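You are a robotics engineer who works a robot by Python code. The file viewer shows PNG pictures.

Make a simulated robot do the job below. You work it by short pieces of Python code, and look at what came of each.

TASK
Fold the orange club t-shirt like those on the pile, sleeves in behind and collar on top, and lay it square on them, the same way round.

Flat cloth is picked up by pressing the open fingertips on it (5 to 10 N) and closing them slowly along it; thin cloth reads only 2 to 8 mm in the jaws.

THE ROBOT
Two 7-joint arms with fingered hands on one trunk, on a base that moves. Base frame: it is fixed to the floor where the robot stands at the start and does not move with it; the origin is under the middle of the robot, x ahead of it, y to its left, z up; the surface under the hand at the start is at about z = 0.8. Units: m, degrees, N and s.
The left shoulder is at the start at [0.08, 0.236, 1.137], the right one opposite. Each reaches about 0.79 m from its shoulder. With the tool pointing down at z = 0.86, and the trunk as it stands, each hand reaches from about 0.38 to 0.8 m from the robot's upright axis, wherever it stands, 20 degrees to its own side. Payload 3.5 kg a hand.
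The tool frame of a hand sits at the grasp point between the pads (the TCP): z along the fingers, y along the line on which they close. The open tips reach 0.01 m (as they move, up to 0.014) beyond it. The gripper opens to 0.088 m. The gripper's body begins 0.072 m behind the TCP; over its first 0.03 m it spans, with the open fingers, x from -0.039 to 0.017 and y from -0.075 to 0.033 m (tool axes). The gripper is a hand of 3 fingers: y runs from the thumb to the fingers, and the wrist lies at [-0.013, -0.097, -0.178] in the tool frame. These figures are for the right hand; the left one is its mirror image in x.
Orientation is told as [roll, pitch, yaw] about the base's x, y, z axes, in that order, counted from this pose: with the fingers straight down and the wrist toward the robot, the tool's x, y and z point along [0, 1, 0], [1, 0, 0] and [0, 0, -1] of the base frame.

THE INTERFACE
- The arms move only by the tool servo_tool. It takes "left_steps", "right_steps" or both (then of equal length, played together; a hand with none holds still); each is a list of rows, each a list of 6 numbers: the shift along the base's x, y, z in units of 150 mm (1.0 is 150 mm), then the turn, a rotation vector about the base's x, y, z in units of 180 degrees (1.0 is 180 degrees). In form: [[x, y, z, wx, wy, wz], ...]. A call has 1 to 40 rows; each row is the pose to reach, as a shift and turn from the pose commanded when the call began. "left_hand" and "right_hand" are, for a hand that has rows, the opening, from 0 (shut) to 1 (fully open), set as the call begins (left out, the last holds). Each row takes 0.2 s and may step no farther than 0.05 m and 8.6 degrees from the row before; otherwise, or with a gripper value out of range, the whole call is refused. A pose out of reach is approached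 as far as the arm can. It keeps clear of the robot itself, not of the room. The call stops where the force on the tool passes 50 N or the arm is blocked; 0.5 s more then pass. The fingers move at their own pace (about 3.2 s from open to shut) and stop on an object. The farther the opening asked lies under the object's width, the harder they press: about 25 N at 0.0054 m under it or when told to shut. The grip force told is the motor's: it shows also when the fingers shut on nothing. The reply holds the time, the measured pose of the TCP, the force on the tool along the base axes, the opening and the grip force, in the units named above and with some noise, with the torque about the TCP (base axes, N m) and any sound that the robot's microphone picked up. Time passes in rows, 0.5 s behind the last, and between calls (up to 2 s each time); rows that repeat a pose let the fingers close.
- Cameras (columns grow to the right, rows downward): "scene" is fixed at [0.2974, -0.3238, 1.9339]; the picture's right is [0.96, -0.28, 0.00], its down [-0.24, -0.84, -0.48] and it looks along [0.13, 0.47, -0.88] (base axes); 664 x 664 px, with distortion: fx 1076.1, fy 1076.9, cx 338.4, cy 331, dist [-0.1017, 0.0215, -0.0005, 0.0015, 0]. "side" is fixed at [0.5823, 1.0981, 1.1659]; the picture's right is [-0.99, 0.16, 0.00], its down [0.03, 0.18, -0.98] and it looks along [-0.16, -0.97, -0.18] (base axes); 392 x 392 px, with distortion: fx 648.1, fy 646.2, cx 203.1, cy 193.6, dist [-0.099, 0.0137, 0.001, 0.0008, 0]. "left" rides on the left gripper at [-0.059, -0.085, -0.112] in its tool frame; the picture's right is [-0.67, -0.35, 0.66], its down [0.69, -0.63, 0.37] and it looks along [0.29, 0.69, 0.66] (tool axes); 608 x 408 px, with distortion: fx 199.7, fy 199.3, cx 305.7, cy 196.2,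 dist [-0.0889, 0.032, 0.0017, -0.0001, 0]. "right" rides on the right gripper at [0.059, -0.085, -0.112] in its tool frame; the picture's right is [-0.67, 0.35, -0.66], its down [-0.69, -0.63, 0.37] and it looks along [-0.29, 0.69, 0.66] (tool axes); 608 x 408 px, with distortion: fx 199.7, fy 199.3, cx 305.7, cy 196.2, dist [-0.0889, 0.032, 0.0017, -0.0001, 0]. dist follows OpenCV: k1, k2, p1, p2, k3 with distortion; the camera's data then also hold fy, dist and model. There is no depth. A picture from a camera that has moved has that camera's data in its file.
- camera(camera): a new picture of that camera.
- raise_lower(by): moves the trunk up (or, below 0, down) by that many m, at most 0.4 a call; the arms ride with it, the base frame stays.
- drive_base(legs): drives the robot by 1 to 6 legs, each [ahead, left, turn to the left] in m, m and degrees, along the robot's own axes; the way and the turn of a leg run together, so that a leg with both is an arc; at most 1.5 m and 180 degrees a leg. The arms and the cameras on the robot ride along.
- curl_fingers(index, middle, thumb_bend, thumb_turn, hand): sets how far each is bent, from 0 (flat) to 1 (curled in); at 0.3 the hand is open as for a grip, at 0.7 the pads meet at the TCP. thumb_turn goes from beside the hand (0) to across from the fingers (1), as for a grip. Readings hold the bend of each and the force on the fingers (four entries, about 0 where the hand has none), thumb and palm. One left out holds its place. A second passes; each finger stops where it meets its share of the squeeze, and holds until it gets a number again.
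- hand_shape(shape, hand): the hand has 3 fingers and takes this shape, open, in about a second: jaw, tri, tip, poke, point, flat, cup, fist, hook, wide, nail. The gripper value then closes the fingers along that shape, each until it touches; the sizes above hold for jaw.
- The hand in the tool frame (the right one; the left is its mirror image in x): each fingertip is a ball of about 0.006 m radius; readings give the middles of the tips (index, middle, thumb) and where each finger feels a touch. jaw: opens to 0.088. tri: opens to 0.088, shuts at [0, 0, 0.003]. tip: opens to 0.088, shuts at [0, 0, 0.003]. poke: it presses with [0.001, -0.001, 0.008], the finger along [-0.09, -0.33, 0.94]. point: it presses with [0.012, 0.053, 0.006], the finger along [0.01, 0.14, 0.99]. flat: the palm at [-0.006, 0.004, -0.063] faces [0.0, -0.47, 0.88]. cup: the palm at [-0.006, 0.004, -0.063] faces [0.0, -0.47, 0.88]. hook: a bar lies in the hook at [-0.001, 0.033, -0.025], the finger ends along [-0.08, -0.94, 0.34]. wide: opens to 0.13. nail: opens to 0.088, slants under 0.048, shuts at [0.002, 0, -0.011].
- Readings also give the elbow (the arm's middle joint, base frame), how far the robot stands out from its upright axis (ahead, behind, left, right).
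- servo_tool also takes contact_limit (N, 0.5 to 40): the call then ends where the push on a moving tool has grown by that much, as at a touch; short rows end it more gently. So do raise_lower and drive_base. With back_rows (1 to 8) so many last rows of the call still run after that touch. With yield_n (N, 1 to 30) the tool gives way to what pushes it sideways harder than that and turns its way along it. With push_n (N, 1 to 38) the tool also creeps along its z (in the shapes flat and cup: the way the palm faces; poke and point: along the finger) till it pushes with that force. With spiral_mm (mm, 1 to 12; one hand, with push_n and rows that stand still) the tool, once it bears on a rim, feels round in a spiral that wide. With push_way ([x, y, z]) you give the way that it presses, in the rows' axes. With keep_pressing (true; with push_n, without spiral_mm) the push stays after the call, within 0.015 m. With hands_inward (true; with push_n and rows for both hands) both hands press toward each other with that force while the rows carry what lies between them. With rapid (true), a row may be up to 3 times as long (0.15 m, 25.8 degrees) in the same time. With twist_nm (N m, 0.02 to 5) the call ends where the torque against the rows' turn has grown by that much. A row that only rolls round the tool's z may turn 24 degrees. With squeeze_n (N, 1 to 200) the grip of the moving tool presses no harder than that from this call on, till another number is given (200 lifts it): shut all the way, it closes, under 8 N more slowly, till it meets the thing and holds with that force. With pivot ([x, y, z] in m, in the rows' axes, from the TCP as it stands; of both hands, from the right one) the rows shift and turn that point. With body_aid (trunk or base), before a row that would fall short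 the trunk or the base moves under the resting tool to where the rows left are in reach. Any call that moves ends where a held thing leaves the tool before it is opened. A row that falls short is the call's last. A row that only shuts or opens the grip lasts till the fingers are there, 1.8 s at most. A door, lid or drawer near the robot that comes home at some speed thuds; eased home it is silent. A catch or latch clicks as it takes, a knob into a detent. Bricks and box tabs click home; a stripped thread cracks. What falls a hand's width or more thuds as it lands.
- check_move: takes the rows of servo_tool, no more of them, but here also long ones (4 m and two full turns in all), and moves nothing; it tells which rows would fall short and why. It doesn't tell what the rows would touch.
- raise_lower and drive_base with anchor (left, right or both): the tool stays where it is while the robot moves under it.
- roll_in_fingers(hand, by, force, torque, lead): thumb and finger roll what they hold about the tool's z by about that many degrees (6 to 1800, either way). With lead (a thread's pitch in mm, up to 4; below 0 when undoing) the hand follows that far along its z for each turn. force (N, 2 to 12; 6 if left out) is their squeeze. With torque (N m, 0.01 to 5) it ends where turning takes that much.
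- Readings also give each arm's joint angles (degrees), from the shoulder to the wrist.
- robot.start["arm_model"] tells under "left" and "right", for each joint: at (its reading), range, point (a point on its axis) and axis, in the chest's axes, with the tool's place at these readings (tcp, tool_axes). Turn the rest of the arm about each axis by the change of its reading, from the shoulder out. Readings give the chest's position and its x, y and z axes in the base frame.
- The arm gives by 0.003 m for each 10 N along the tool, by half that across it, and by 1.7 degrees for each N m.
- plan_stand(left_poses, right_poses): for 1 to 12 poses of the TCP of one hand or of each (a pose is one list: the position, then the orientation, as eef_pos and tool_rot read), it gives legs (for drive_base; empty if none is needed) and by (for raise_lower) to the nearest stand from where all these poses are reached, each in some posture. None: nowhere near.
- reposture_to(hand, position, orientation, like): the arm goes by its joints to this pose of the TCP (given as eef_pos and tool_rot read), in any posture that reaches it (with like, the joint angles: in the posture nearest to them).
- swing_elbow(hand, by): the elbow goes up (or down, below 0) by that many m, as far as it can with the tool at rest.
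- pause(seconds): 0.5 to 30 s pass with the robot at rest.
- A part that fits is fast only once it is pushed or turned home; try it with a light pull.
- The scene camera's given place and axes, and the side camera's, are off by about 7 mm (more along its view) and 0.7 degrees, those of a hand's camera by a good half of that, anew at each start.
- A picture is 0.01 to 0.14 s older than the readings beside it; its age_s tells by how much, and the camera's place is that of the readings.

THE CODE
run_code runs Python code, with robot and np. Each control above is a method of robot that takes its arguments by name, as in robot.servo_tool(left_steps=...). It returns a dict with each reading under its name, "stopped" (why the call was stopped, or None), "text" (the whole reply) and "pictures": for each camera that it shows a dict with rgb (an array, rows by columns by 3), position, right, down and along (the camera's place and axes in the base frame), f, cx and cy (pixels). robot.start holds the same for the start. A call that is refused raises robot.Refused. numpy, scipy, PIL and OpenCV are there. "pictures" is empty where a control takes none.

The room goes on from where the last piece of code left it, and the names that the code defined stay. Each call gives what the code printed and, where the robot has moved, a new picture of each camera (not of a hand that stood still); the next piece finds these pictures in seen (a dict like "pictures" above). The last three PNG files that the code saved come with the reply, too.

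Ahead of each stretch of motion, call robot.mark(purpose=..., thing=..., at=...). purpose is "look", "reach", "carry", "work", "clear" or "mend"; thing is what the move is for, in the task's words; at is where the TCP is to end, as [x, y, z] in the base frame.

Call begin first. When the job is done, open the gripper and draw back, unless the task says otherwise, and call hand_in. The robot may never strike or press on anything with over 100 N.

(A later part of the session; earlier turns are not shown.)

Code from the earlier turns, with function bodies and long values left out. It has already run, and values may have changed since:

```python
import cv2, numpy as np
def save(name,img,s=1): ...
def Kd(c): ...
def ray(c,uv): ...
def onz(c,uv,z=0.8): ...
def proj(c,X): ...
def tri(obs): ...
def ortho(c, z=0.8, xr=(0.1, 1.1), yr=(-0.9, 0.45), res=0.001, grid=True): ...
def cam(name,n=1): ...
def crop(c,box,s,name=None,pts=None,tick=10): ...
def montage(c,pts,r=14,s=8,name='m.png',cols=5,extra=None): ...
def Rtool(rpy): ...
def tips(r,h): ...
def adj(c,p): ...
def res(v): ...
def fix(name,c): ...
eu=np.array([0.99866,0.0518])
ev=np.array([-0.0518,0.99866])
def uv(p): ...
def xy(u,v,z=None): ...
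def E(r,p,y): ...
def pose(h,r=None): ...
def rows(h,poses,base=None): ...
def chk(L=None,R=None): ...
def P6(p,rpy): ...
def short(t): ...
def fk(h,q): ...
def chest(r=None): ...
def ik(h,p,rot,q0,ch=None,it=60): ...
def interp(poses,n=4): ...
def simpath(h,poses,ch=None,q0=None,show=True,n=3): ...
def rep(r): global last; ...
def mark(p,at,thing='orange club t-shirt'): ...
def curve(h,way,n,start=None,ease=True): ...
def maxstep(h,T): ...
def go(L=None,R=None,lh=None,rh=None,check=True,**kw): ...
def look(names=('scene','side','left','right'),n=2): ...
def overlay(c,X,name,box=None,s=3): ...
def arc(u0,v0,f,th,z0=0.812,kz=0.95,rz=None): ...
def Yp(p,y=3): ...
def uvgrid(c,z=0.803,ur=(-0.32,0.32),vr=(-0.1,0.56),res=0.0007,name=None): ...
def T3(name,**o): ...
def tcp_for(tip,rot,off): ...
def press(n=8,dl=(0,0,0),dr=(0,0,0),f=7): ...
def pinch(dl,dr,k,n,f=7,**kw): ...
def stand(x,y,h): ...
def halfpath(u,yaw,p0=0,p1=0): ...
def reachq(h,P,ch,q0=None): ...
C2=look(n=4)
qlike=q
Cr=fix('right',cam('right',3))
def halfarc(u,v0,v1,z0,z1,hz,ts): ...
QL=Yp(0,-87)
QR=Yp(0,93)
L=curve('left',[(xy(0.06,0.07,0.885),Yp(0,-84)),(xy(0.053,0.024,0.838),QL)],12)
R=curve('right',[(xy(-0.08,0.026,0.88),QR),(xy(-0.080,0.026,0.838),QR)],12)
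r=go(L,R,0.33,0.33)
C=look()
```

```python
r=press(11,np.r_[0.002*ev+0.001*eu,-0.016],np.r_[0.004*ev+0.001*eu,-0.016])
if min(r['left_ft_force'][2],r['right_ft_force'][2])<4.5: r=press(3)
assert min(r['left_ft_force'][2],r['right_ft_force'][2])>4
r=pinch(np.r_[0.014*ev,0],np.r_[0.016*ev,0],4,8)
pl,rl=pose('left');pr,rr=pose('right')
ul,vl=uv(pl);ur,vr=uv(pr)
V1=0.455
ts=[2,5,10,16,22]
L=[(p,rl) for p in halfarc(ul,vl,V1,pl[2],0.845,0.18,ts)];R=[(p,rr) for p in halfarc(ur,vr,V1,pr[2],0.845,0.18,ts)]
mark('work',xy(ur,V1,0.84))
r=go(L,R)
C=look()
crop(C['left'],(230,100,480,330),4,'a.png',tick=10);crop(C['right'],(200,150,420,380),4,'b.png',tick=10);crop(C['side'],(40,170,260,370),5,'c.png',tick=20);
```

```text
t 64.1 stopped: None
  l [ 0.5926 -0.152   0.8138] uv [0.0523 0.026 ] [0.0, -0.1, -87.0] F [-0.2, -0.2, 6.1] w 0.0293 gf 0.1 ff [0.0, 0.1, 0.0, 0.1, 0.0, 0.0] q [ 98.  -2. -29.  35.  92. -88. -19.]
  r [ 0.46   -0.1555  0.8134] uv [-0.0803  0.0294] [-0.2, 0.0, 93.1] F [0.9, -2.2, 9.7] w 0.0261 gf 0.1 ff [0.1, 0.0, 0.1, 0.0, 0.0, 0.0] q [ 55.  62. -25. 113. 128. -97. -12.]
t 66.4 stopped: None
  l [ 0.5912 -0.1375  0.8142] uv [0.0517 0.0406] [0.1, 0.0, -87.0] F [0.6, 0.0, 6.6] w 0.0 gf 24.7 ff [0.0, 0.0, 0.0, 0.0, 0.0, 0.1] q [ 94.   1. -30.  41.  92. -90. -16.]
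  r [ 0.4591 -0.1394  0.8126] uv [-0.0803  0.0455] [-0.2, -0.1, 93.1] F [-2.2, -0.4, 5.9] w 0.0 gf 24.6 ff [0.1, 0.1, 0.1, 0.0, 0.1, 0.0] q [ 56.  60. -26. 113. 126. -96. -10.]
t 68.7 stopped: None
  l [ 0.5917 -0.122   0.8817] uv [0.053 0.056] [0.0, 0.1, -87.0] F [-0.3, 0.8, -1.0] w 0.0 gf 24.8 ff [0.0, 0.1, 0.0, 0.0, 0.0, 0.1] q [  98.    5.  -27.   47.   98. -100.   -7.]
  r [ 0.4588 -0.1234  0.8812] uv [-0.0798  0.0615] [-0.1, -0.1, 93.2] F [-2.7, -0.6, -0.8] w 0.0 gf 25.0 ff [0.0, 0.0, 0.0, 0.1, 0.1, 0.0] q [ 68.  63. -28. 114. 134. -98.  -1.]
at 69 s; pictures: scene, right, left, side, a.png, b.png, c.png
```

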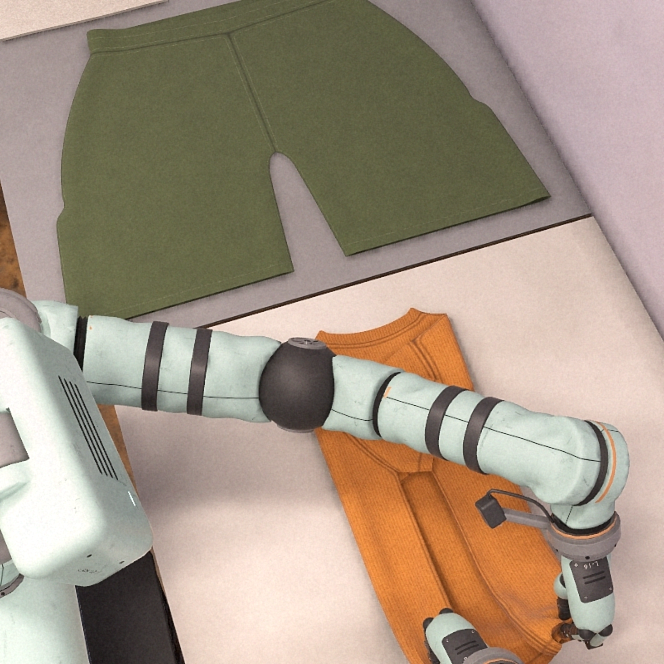

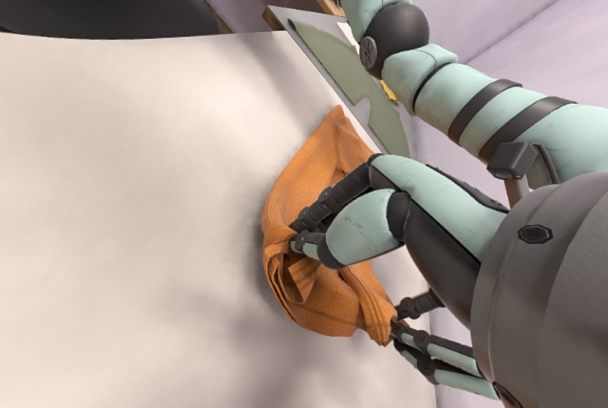

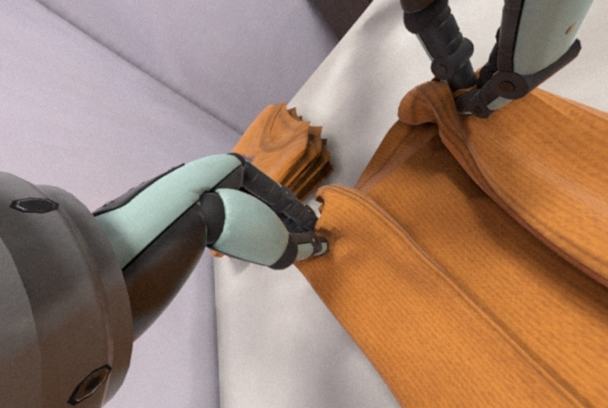

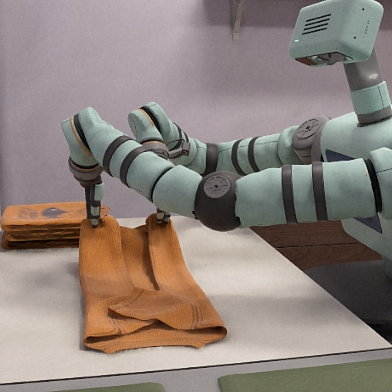

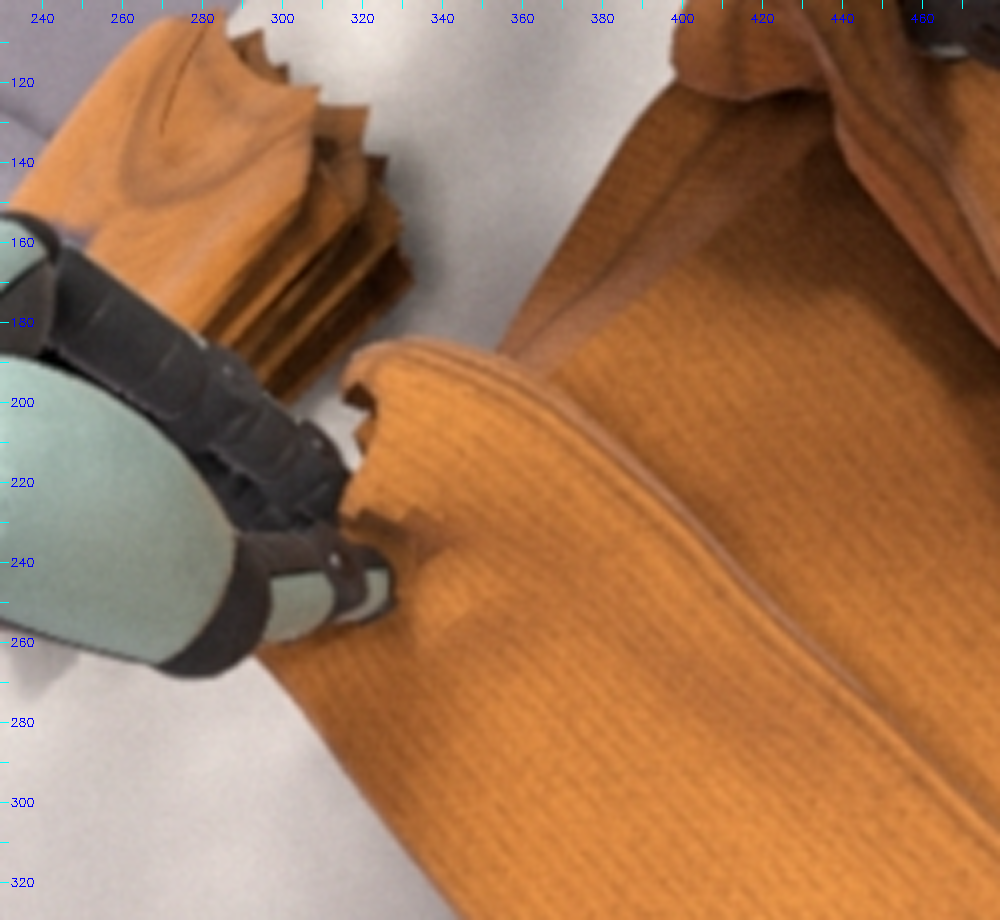

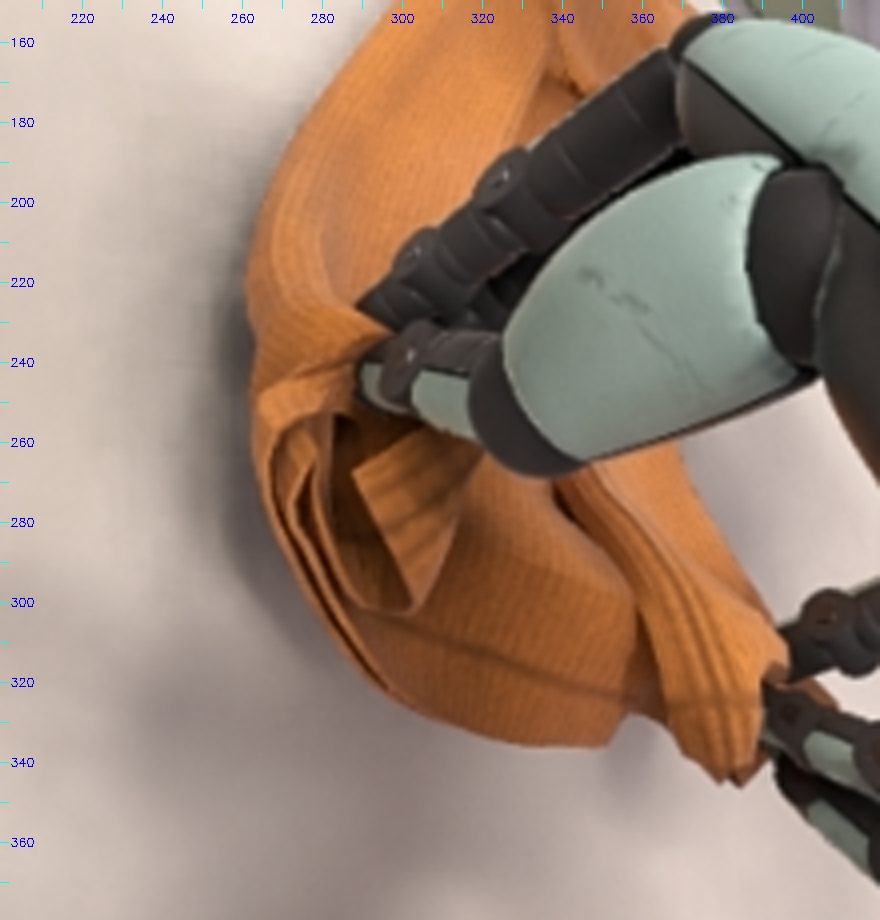

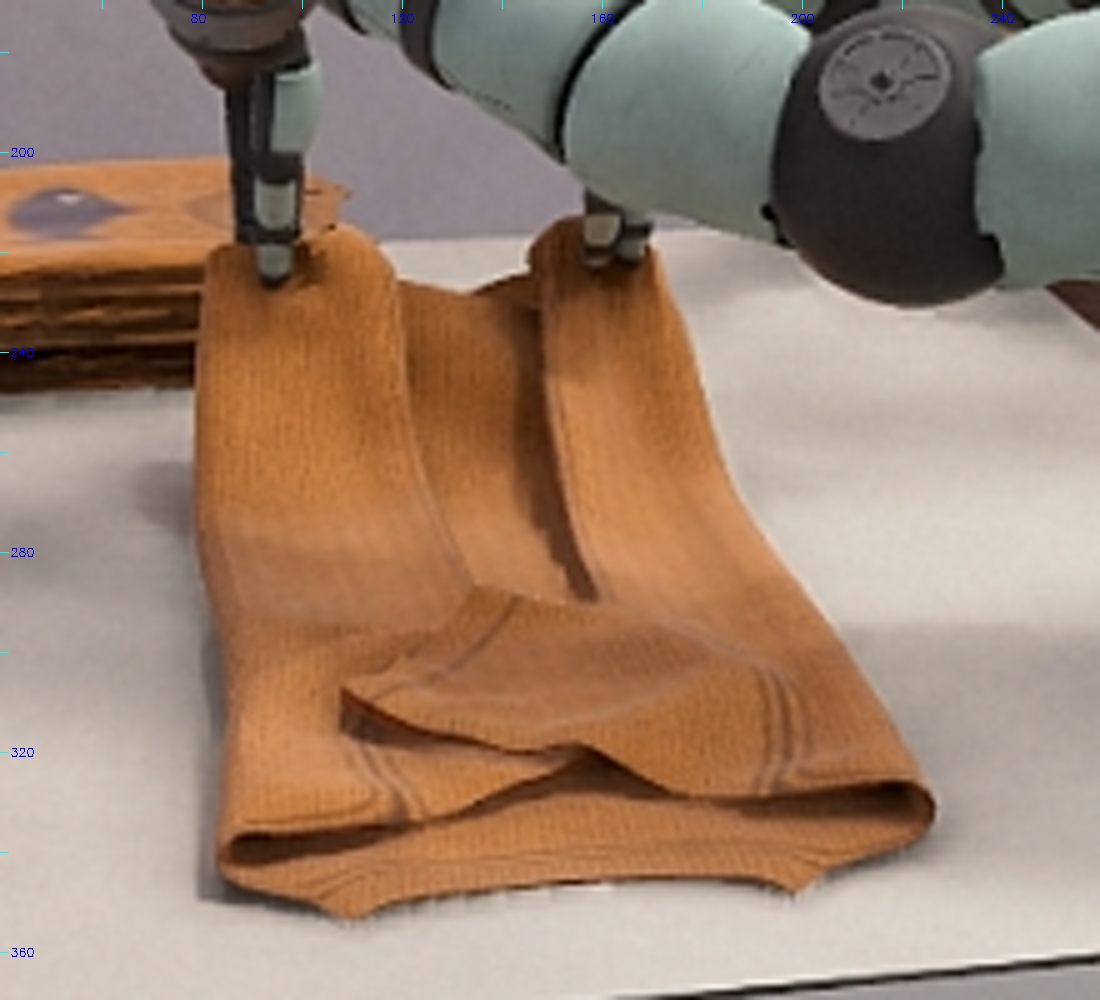

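```python
V1=0.447
ts=[28,36,45,55,65,76,87,98,109,120,130,139,147,154,160,164,167]
L=[(p,Yp(-12*(t-22)/145,-87)) for p,t in zip(halfarc(0.053,vl,V1,0.814,0.832,0.175,ts),ts)]
R=[(p,Yp(5*(t-22)/145,93)) for p,t in zip(halfarc(-0.080,vr,V1+0.002,0.813,0.832,0.175,ts),ts)]
print(maxstep('left',L),L[-1][0],uv(L[-1][0]))
r=go(L,R)
C=look()
uvgrid(C['scene'],0.82,name='a.png');crop(C['side'],(40,200,280,380),5,'c.png',tick=20);
```

```text
(np.float64(0.03899949346956004), np.float64(0.9103448275862085)) [0.5717 0.2632 0.8701] [0.053  0.4418]
t 73.2 stopped: None
  l [0.5717 0.2627 0.8709] uv [0.0529 0.4413] [0.1, -12.2, -86.9] F [-0.6, -0.4, 0.9] w 0.0 gf 25.2 ff [0.0, 0.1, 0.1, 0.0, 0.0, 0.0] q [  63.   46.   -2.   79.  139. -126.  -12.]
  r [0.4389 0.2577 0.8703] uv [-0.08    0.4431] [0.0, 5.1, 93.0] F [-0.6, 0.3, 0.2] w 0.0 gf 25.3 ff [0.0, 0.1, 0.1, 0.1, 0.0, 0.1] q [105.   4. -56.  68. 106. -87.  15.]
at 74 s; pictures: scene, right, left, side, a.png, c.png
```

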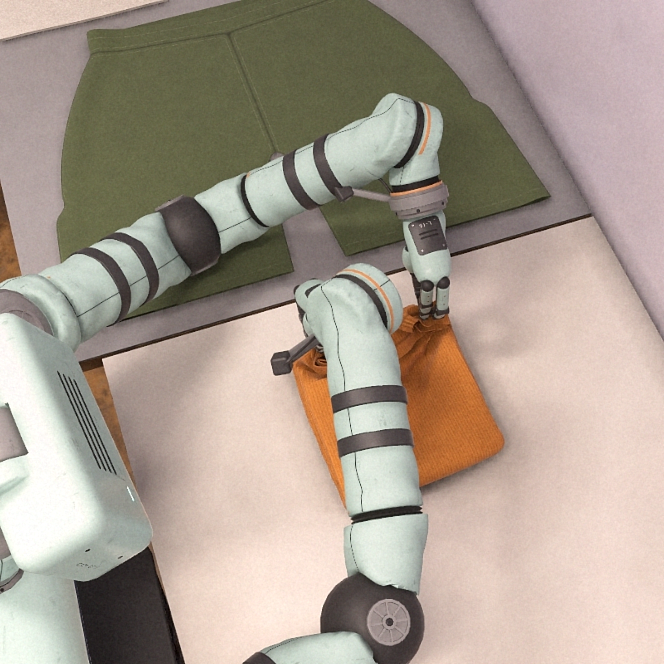

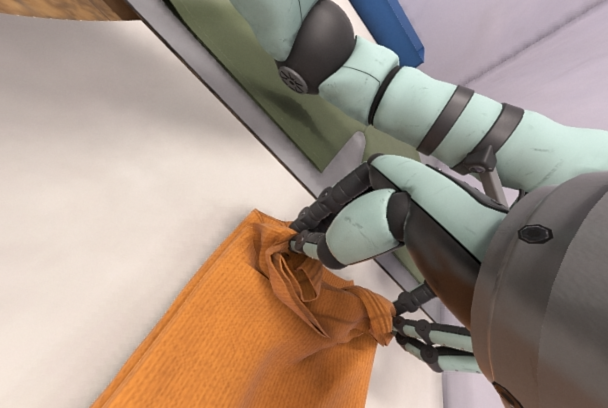

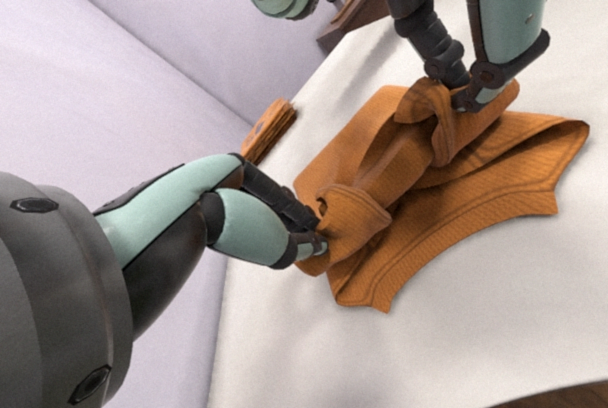

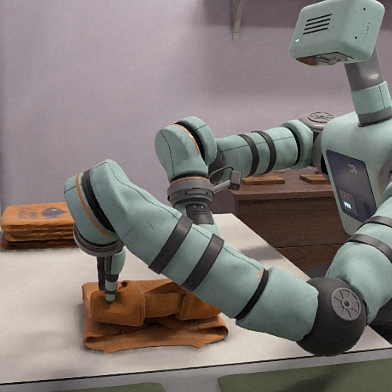

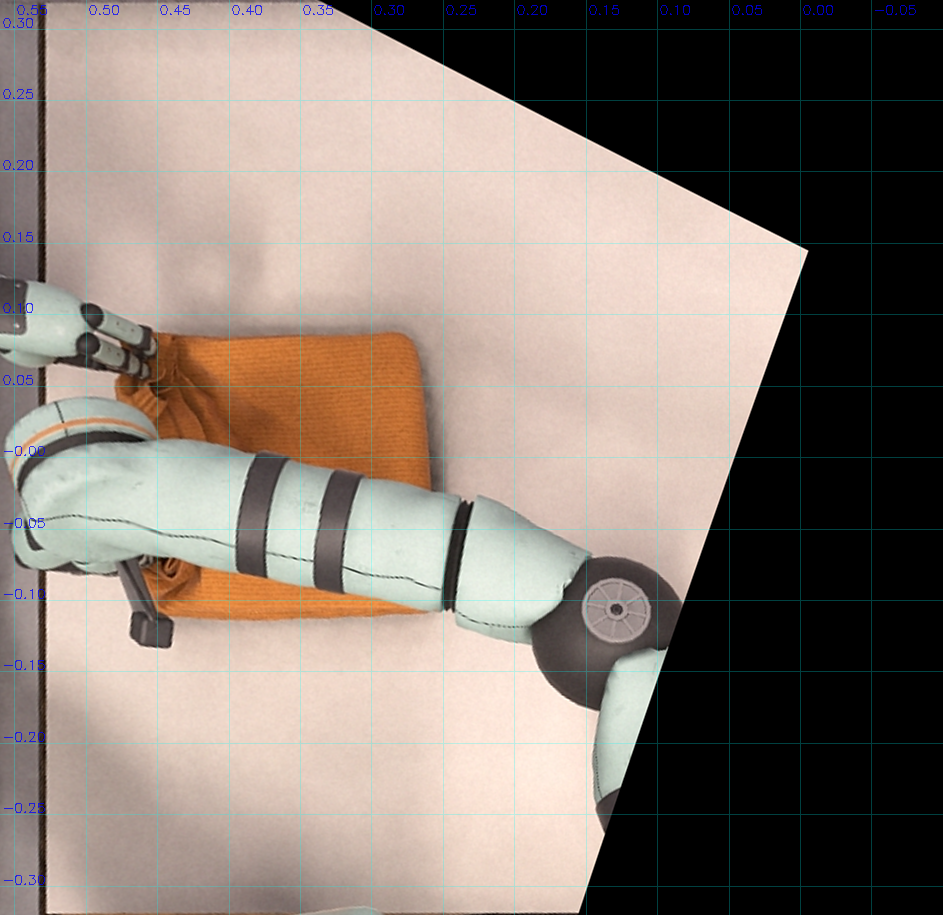

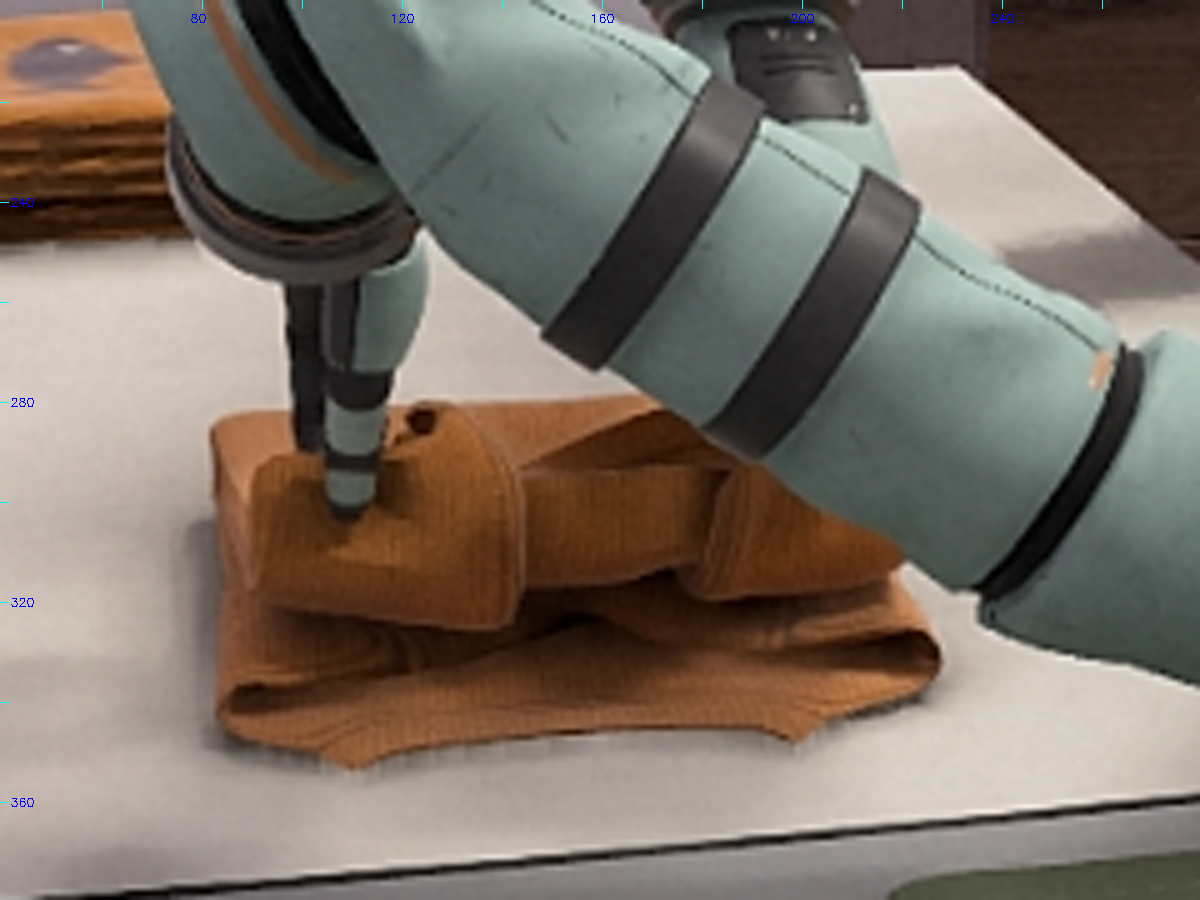

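```python
uvgrid(C['left'],0.825,name='a.png',ur=(-0.18,0.15),vr=(0.18,0.56),res=0.0004)
uvgrid(C['right'],0.825,name='b.png',ur=(-0.18,0.15),vr=(0.18,0.56),res=0.0004)
uvgrid(C['scene'],0.825,name='c.png',ur=(-0.18,0.15),vr=(0.18,0.56),res=0.0004);
```

```text
at 74 s; pictures: a.png, b.png, c.png
```

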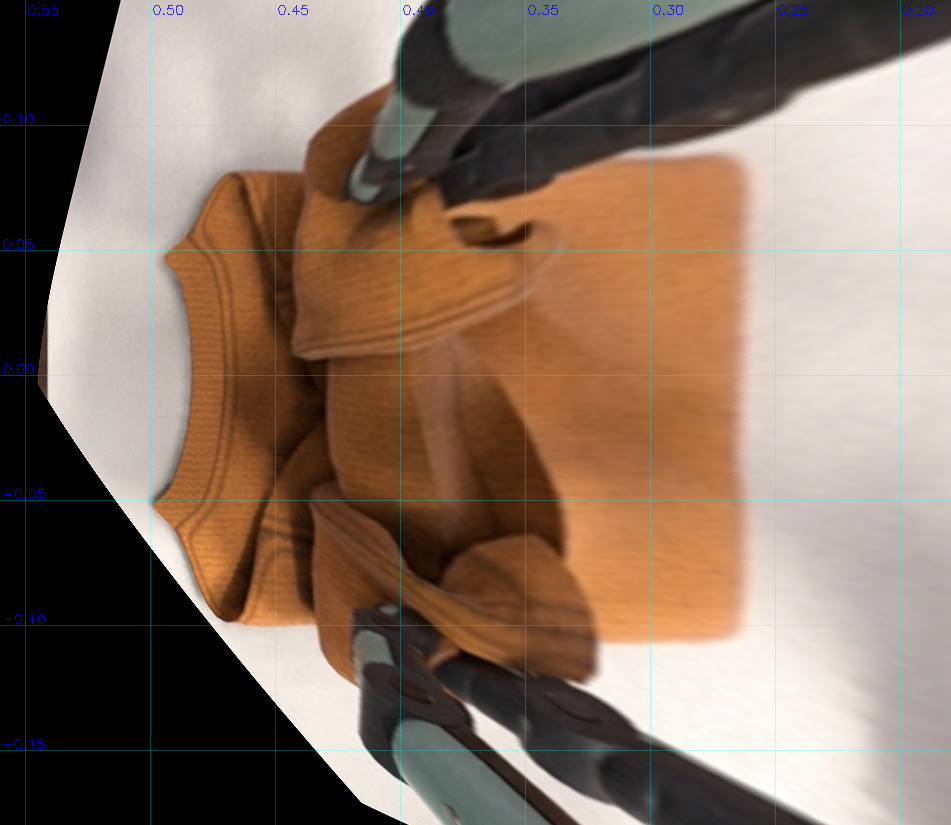

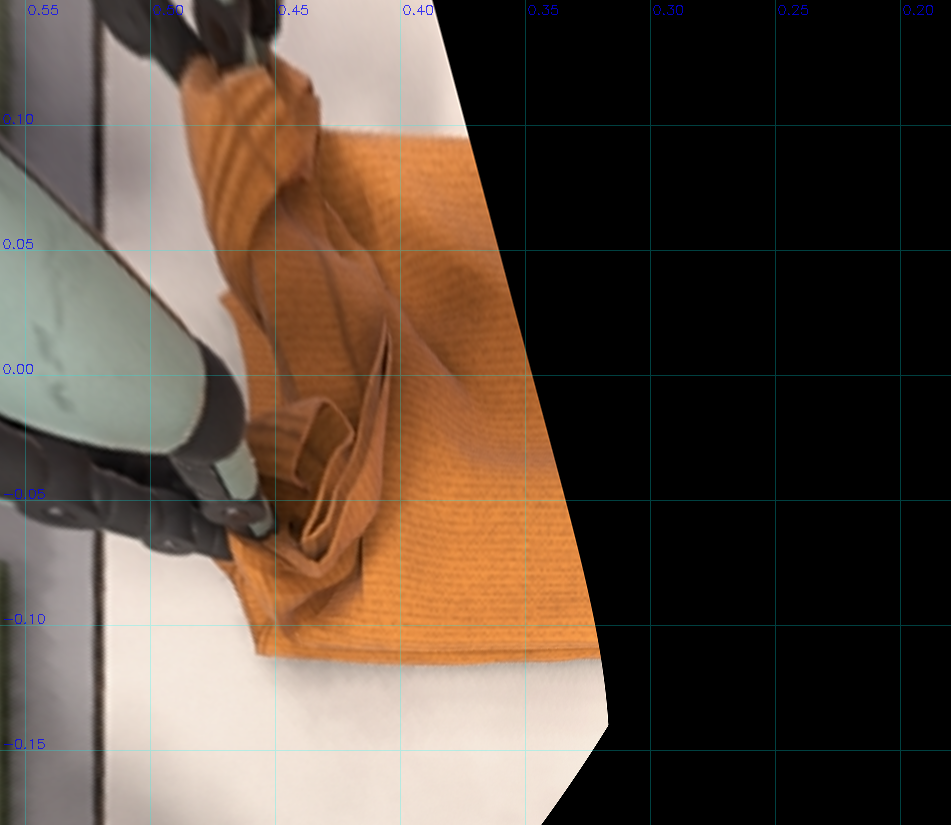

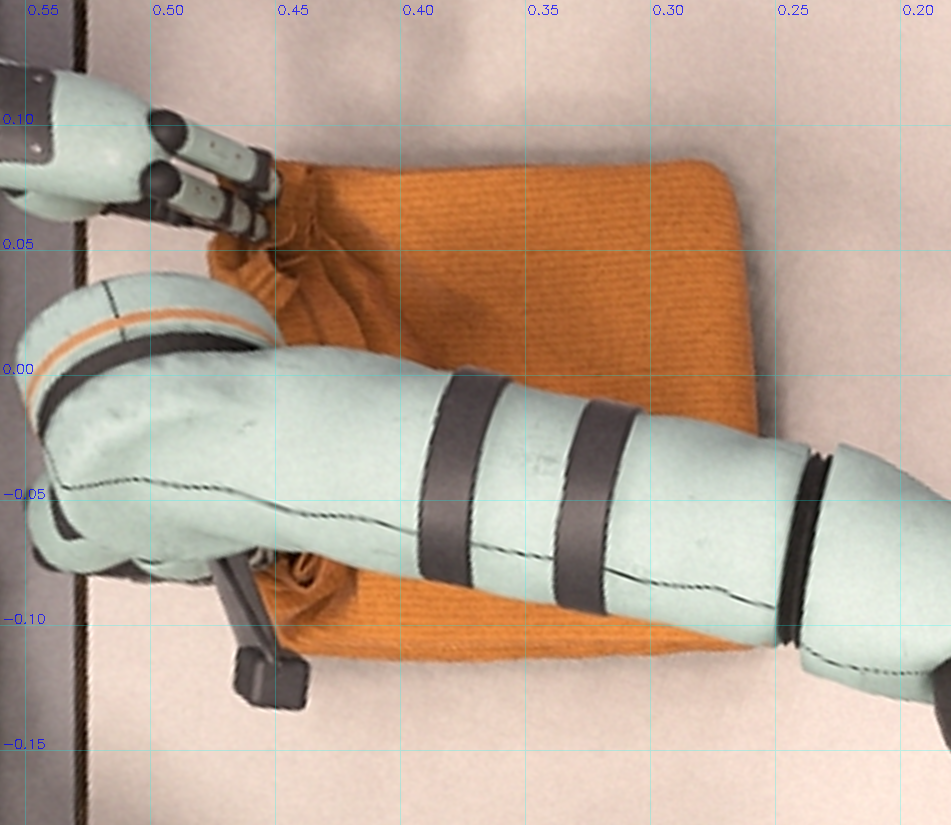

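```python
L=curve('left',[(xy(0.055,0.457,0.846),Yp(-14,-87))],5);R=curve('right',[(xy(-0.082,0.459,0.846),Yp(6,93))],5)
mark('work',R[-1][0])
r=go(L,R)
pl,rl=pose('left');pr,rr=pose('right')
L=[(pl,rl)]*2+curve('left',[(xy(0.055,0.452,0.851),Yp(0,-87))],7);R=[(pr,rr)]*2+curve('right',[(xy(-0.082,0.454,0.851),Yp(-4,93))],7)
mark('clear',R[-1][0])
r=go(L,R,0.7,0.7)
C=look()
print(uv(tips(r,'left')),tips(r,'left')[:,2],uv(tips(r,'right')),tips(r,'right')[:,2])
crop(C['left'],(260,50,580,340),3.6,'a.png',tick=10);crop(C['right'],(170,170,430,408),4.4,'b.png',tick=10);crop(C['side'],(60,250,250,370),6,'c.png',tick=20);
```

```text
t 75.5 stopped: None
  l [0.5734 0.2788 0.8453] uv [0.0555 0.4572] [0.0, -13.9, -87.0] F [-0.6, -1.0, 2.1] w 0.0 gf 24.8 ff [0.0, 0.0, 0.0, 0.0, 0.1, 0.1] q [  60.   44.    1.   76.  138. -128.  -16.]
  r [0.4362 0.274  0.8456] uv [-0.0818  0.4596] [0.0, 5.9, 92.7] F [-1.5, -0.7, 1.3] w 0.0 gf 24.6 ff [0.0, 0.0, 0.1, 0.0, 0.0, 0.0] q [104.  -0. -57.  64. 104. -85.  13.]
t 78.5 stopped: None
  l [0.5737 0.2735 0.8515] uv [0.0555 0.4519] [-0.3, 0.1, -87.0] F [0.2, 0.1, 0.2] w 0.0608 gf 0.1 ff [0.1, 0.0, 0.0, 0.0, 0.1, 0.1] q [  65.   48.   -8.   80.  134. -130.   -8.]
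  r [0.4359 0.268  0.8512] uv [-0.0824  0.4536] [0.1, -3.7, 93.1] F [0.2, 0.6, 1.0] w 0.0611 gf 0.1 ff [0.0, 0.0, 0.0, 0.0, 0.0, 0.1] q [ 97.   5. -55.  74.  99. -77.  11.]
[[0.0511 0.4144]
 [0.064  0.4166]
 [0.0551 0.4891]] [0.8487 0.8485 0.848 ] [[-0.0881  0.4902]
 [-0.0736  0.4911]
 [-0.0822  0.4167]] [0.8506 0.8507 0.8454]
at 79 s; pictures: scene, right, left, side, a.png, b.png, c.png
```

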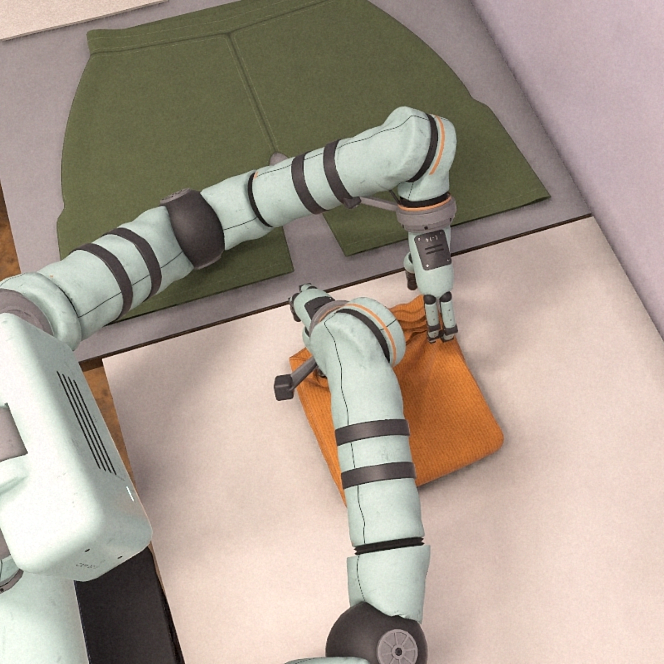

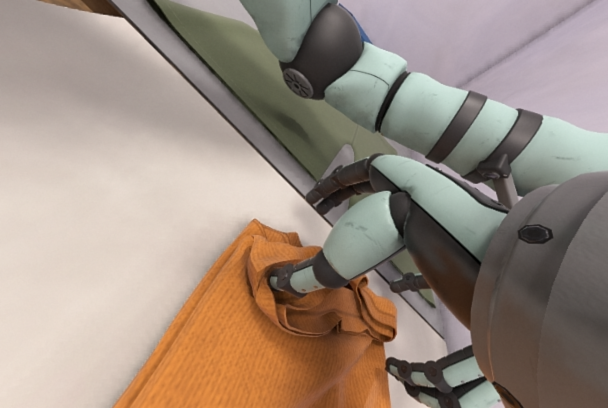

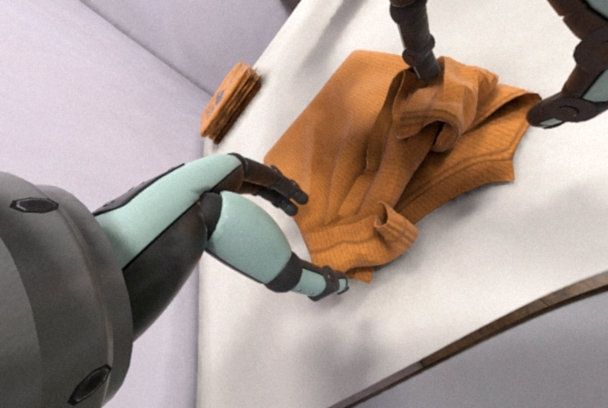

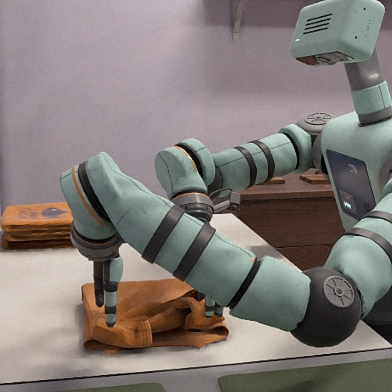

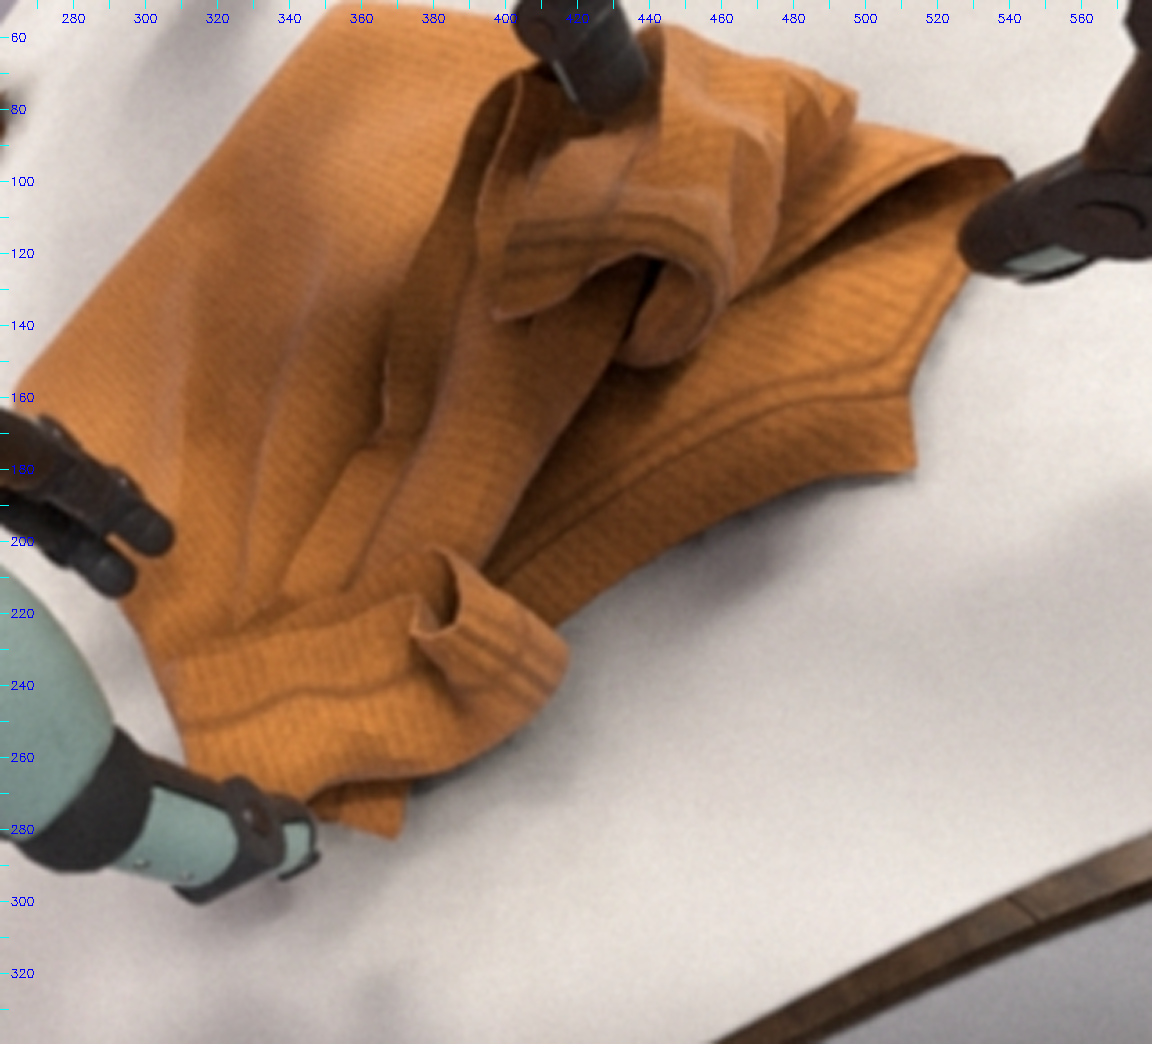

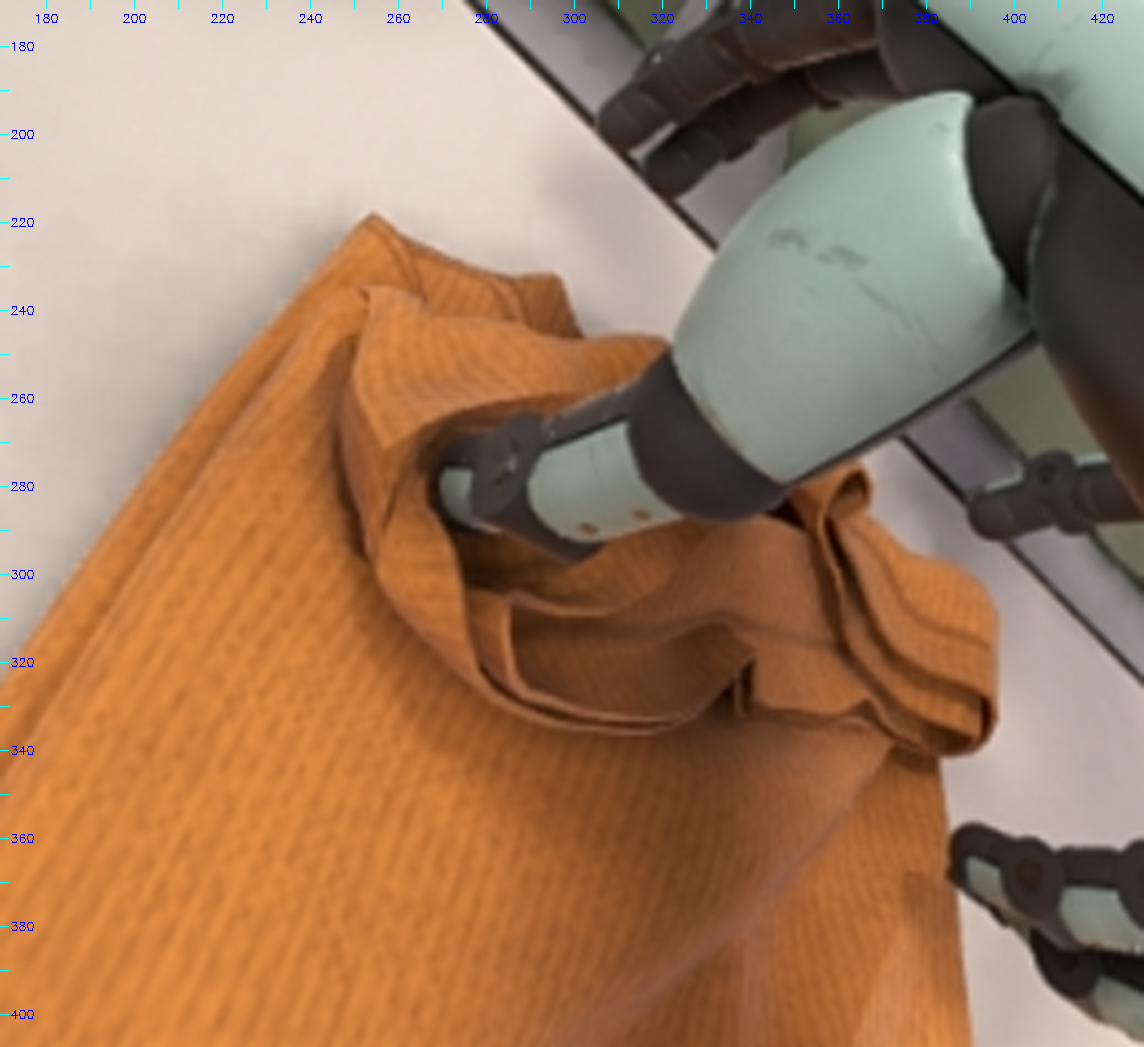

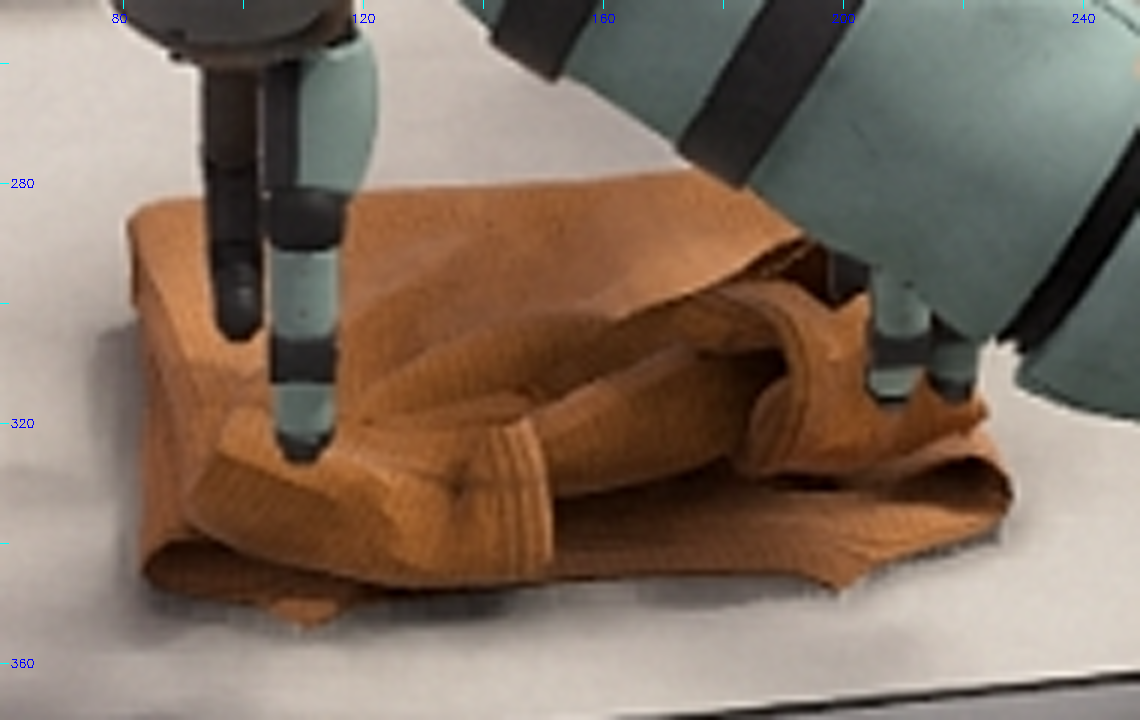

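```python
def curvematch(c1,p1,c2,p2):
    p2=np.array(p2,float);t=np.linspace(0,len(p2)-1,300)
    q=np.c_[np.interp(t,np.arange(len(p2)),p2[:,0]),np.interp(t,np.arange(len(p2)),p2[:,1])]
    r2=ray(c2,q);o2=np.array(c2['position']);o1=np.array(c1['position'])
    for p in p1:
        r1=ray(c1,[p])[0];n=np.cross(r1,r2);d=np.abs(n@(o2-o1))/np.linalg.norm(n,axis=1)
        k=d.argmin();X,e=tri([(c1,p),(c2,q[k])]);print(p,q[k].round(0),uv(X),round(X[2],4),e)
curvematch(C['right'],[(277,322),(290,333),(310,336),(326,333),(337,330),(360,333),(370,338)],C['left'],[(405,69),(394,78),(388,95),(378,118),(369,140),(366,168),(358,175),(345,200),(338,213)])
T3('far flap curl corner',left=(379,202),right=(363,277),side=(147,320))
T3('near flap corner',left=(397,138),side=(176,308))
T3('near side knee',left=(497,76),right=(253,236),side=(224,318))
T3('collar near',left=(513,180),right=(295,232),side=(199,348))
uvgrid(C['scene'],0.835,name='c.png',ur=(-0.18,0.15),vr=(0.18,0.56),res=0.0004);
```

```text
(277, 322) [398.  75.] [-0.0727  0.395 ] 0.8477 [0.0001, 0.0001]
(290, 333) [387.  98.] [-0.056   0.3961] 0.8403 [0.0, 0.0]
(310, 336) [375. 124.] [-0.035   0.4031] 0.8351 [0.0, 0.0]
(326, 333) [368. 152.] [-0.0148  0.4136] 0.8293 [0.0, 0.0]
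(337, 330) [362. 172.] [0.0002 0.4222] 0.8263 [0.0, 0.0]
(360, 333) [341. 208.] [0.0333 0.4337] 0.8251 [0.0, 0.0]
(370, 338) [338. 213.] [0.0396 0.4348] 0.8286 [0.0035, 0.0035]
far flap curl corner uv [0.0047 0.4694] z 0.8434 [0.0042, 0.0029, 0.0028]
near flap corner uv [-0.0372  0.434 ] z 0.8402 [0.0033, 0.0033]
near side knee uv [-0.1062  0.442 ] z 0.8237 [0.0007, 0.0008, 0.0014]
collar near uv [-0.062   0.4911] z 0.8026 [0.001, 0.0016, 0.0013]
at 79 s; pictures: c.png
```

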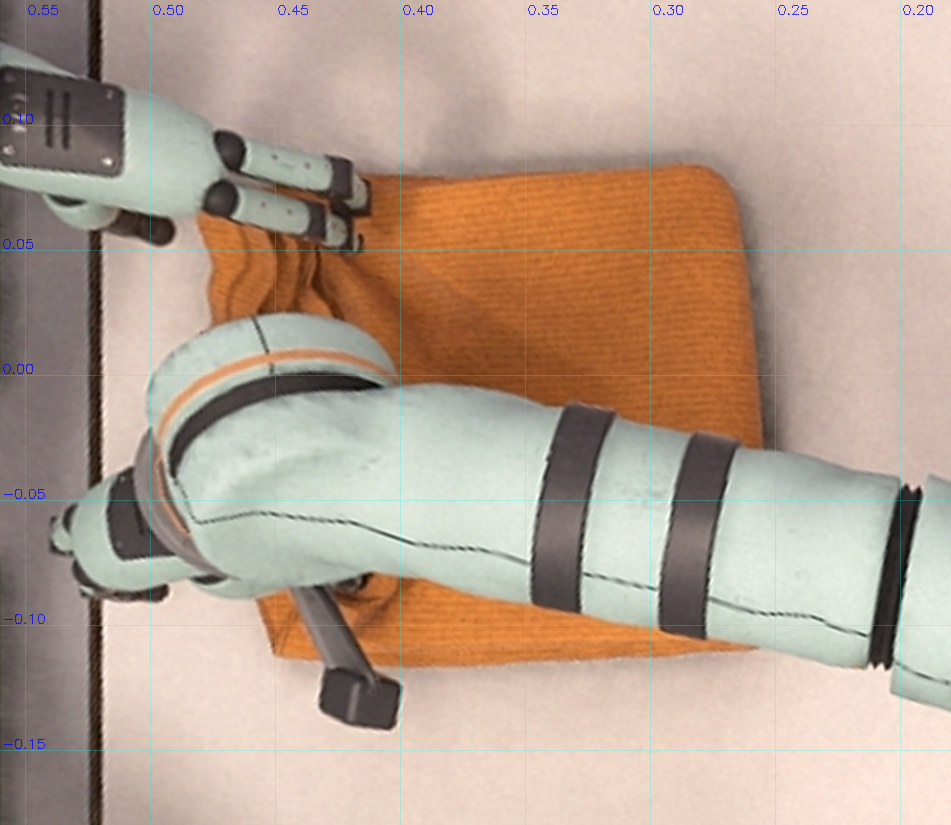

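```python
QL=Yp(18,-87);QR=Yp(-24,93)
oL=[0.002,0.0365,0.003];oR=[0,-0.037,0.003]
fL=lambda v,z,Q=QL,u=0.052:(tcp_for(xy(u,v,z),Q,oL),Q)
fR=lambda v,z,Q=QR,u=-0.074:(tcp_for(xy(u,v,z),Q,oR),Q)
L1=curve('left',[fL(0.412,0.846,Yp(8,-87)),fL(0.412,0.838),fL(0.416,0.827)],10)
R1=curve('right',[fR(0.413,0.868,Yp(-10,93),-0.08),fR(0.376,0.866,Yp(-20,93)),fR(0.372,0.836)],10)
L2=curve('left',[fL(0.46,0.826),fL(0.50,0.823),fL(0.53,0.826)],12,start=L1[-1])
R2=curve('right',[fR(0.43,0.835),fR(0.48,0.829),fR(0.525,0.828)],12,start=R1[-1])
print(maxstep('left',L1+L2),maxstep('right',R1+R2),short(chk(L1+L2,R1+R2)))
```

```text
(np.float64(0.012447743143084396), np.float64(3.0885415678888113)) (np.float64(0.01672982977178528), np.float64(2.9108100724680654)) every row is in reach
at 79 s; pictures: scene, side
```

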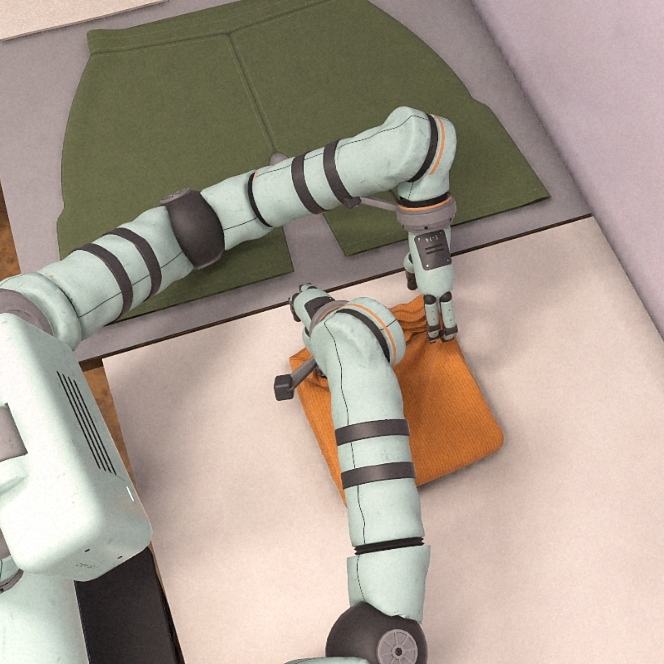

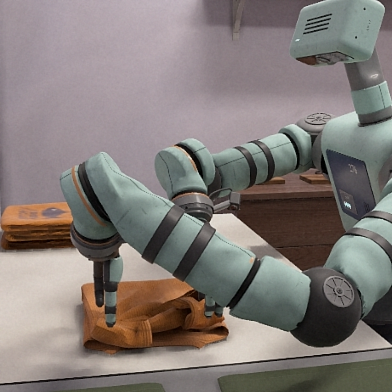

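```python
mark('work',R2[-1][0],'hem of the orange club t-shirt')
r=go(L1,R1)
C=look(('left','right'))
crop(C['left'],(260,50,580,340),3.6,'a.png',tick=10);crop(C['right'],(170,150,430,408),4.2,'b.png',tick=10);
```

```text
t 81.8 stopped: None
  l [0.5675 0.2702 0.8409] uv [0.0491 0.449 ] [0.3, 17.7, -87.0] F [-0.9, 0.4, 0.8] w 0.0608 gf 0.1 ff [0.0, 0.0, 0.1, 0.0, 0.0, 0.0] q [  70.   49.  -20.   85.  129. -135.    1.]
  r [0.4465 0.2192 0.8538] uv [-0.0744  0.4043] [-0.1, -24.3, 92.9] F [-2.0, 0.5, 1.9] w 0.0611 gf 0.0 ff [0.0, 0.0, 0.0, 0.0, 0.0, 0.1] q [ 78.  15. -46.  92.  93. -64.  -1.]
at 82 s; pictures: scene, right, left, side, a.png, b.png
```

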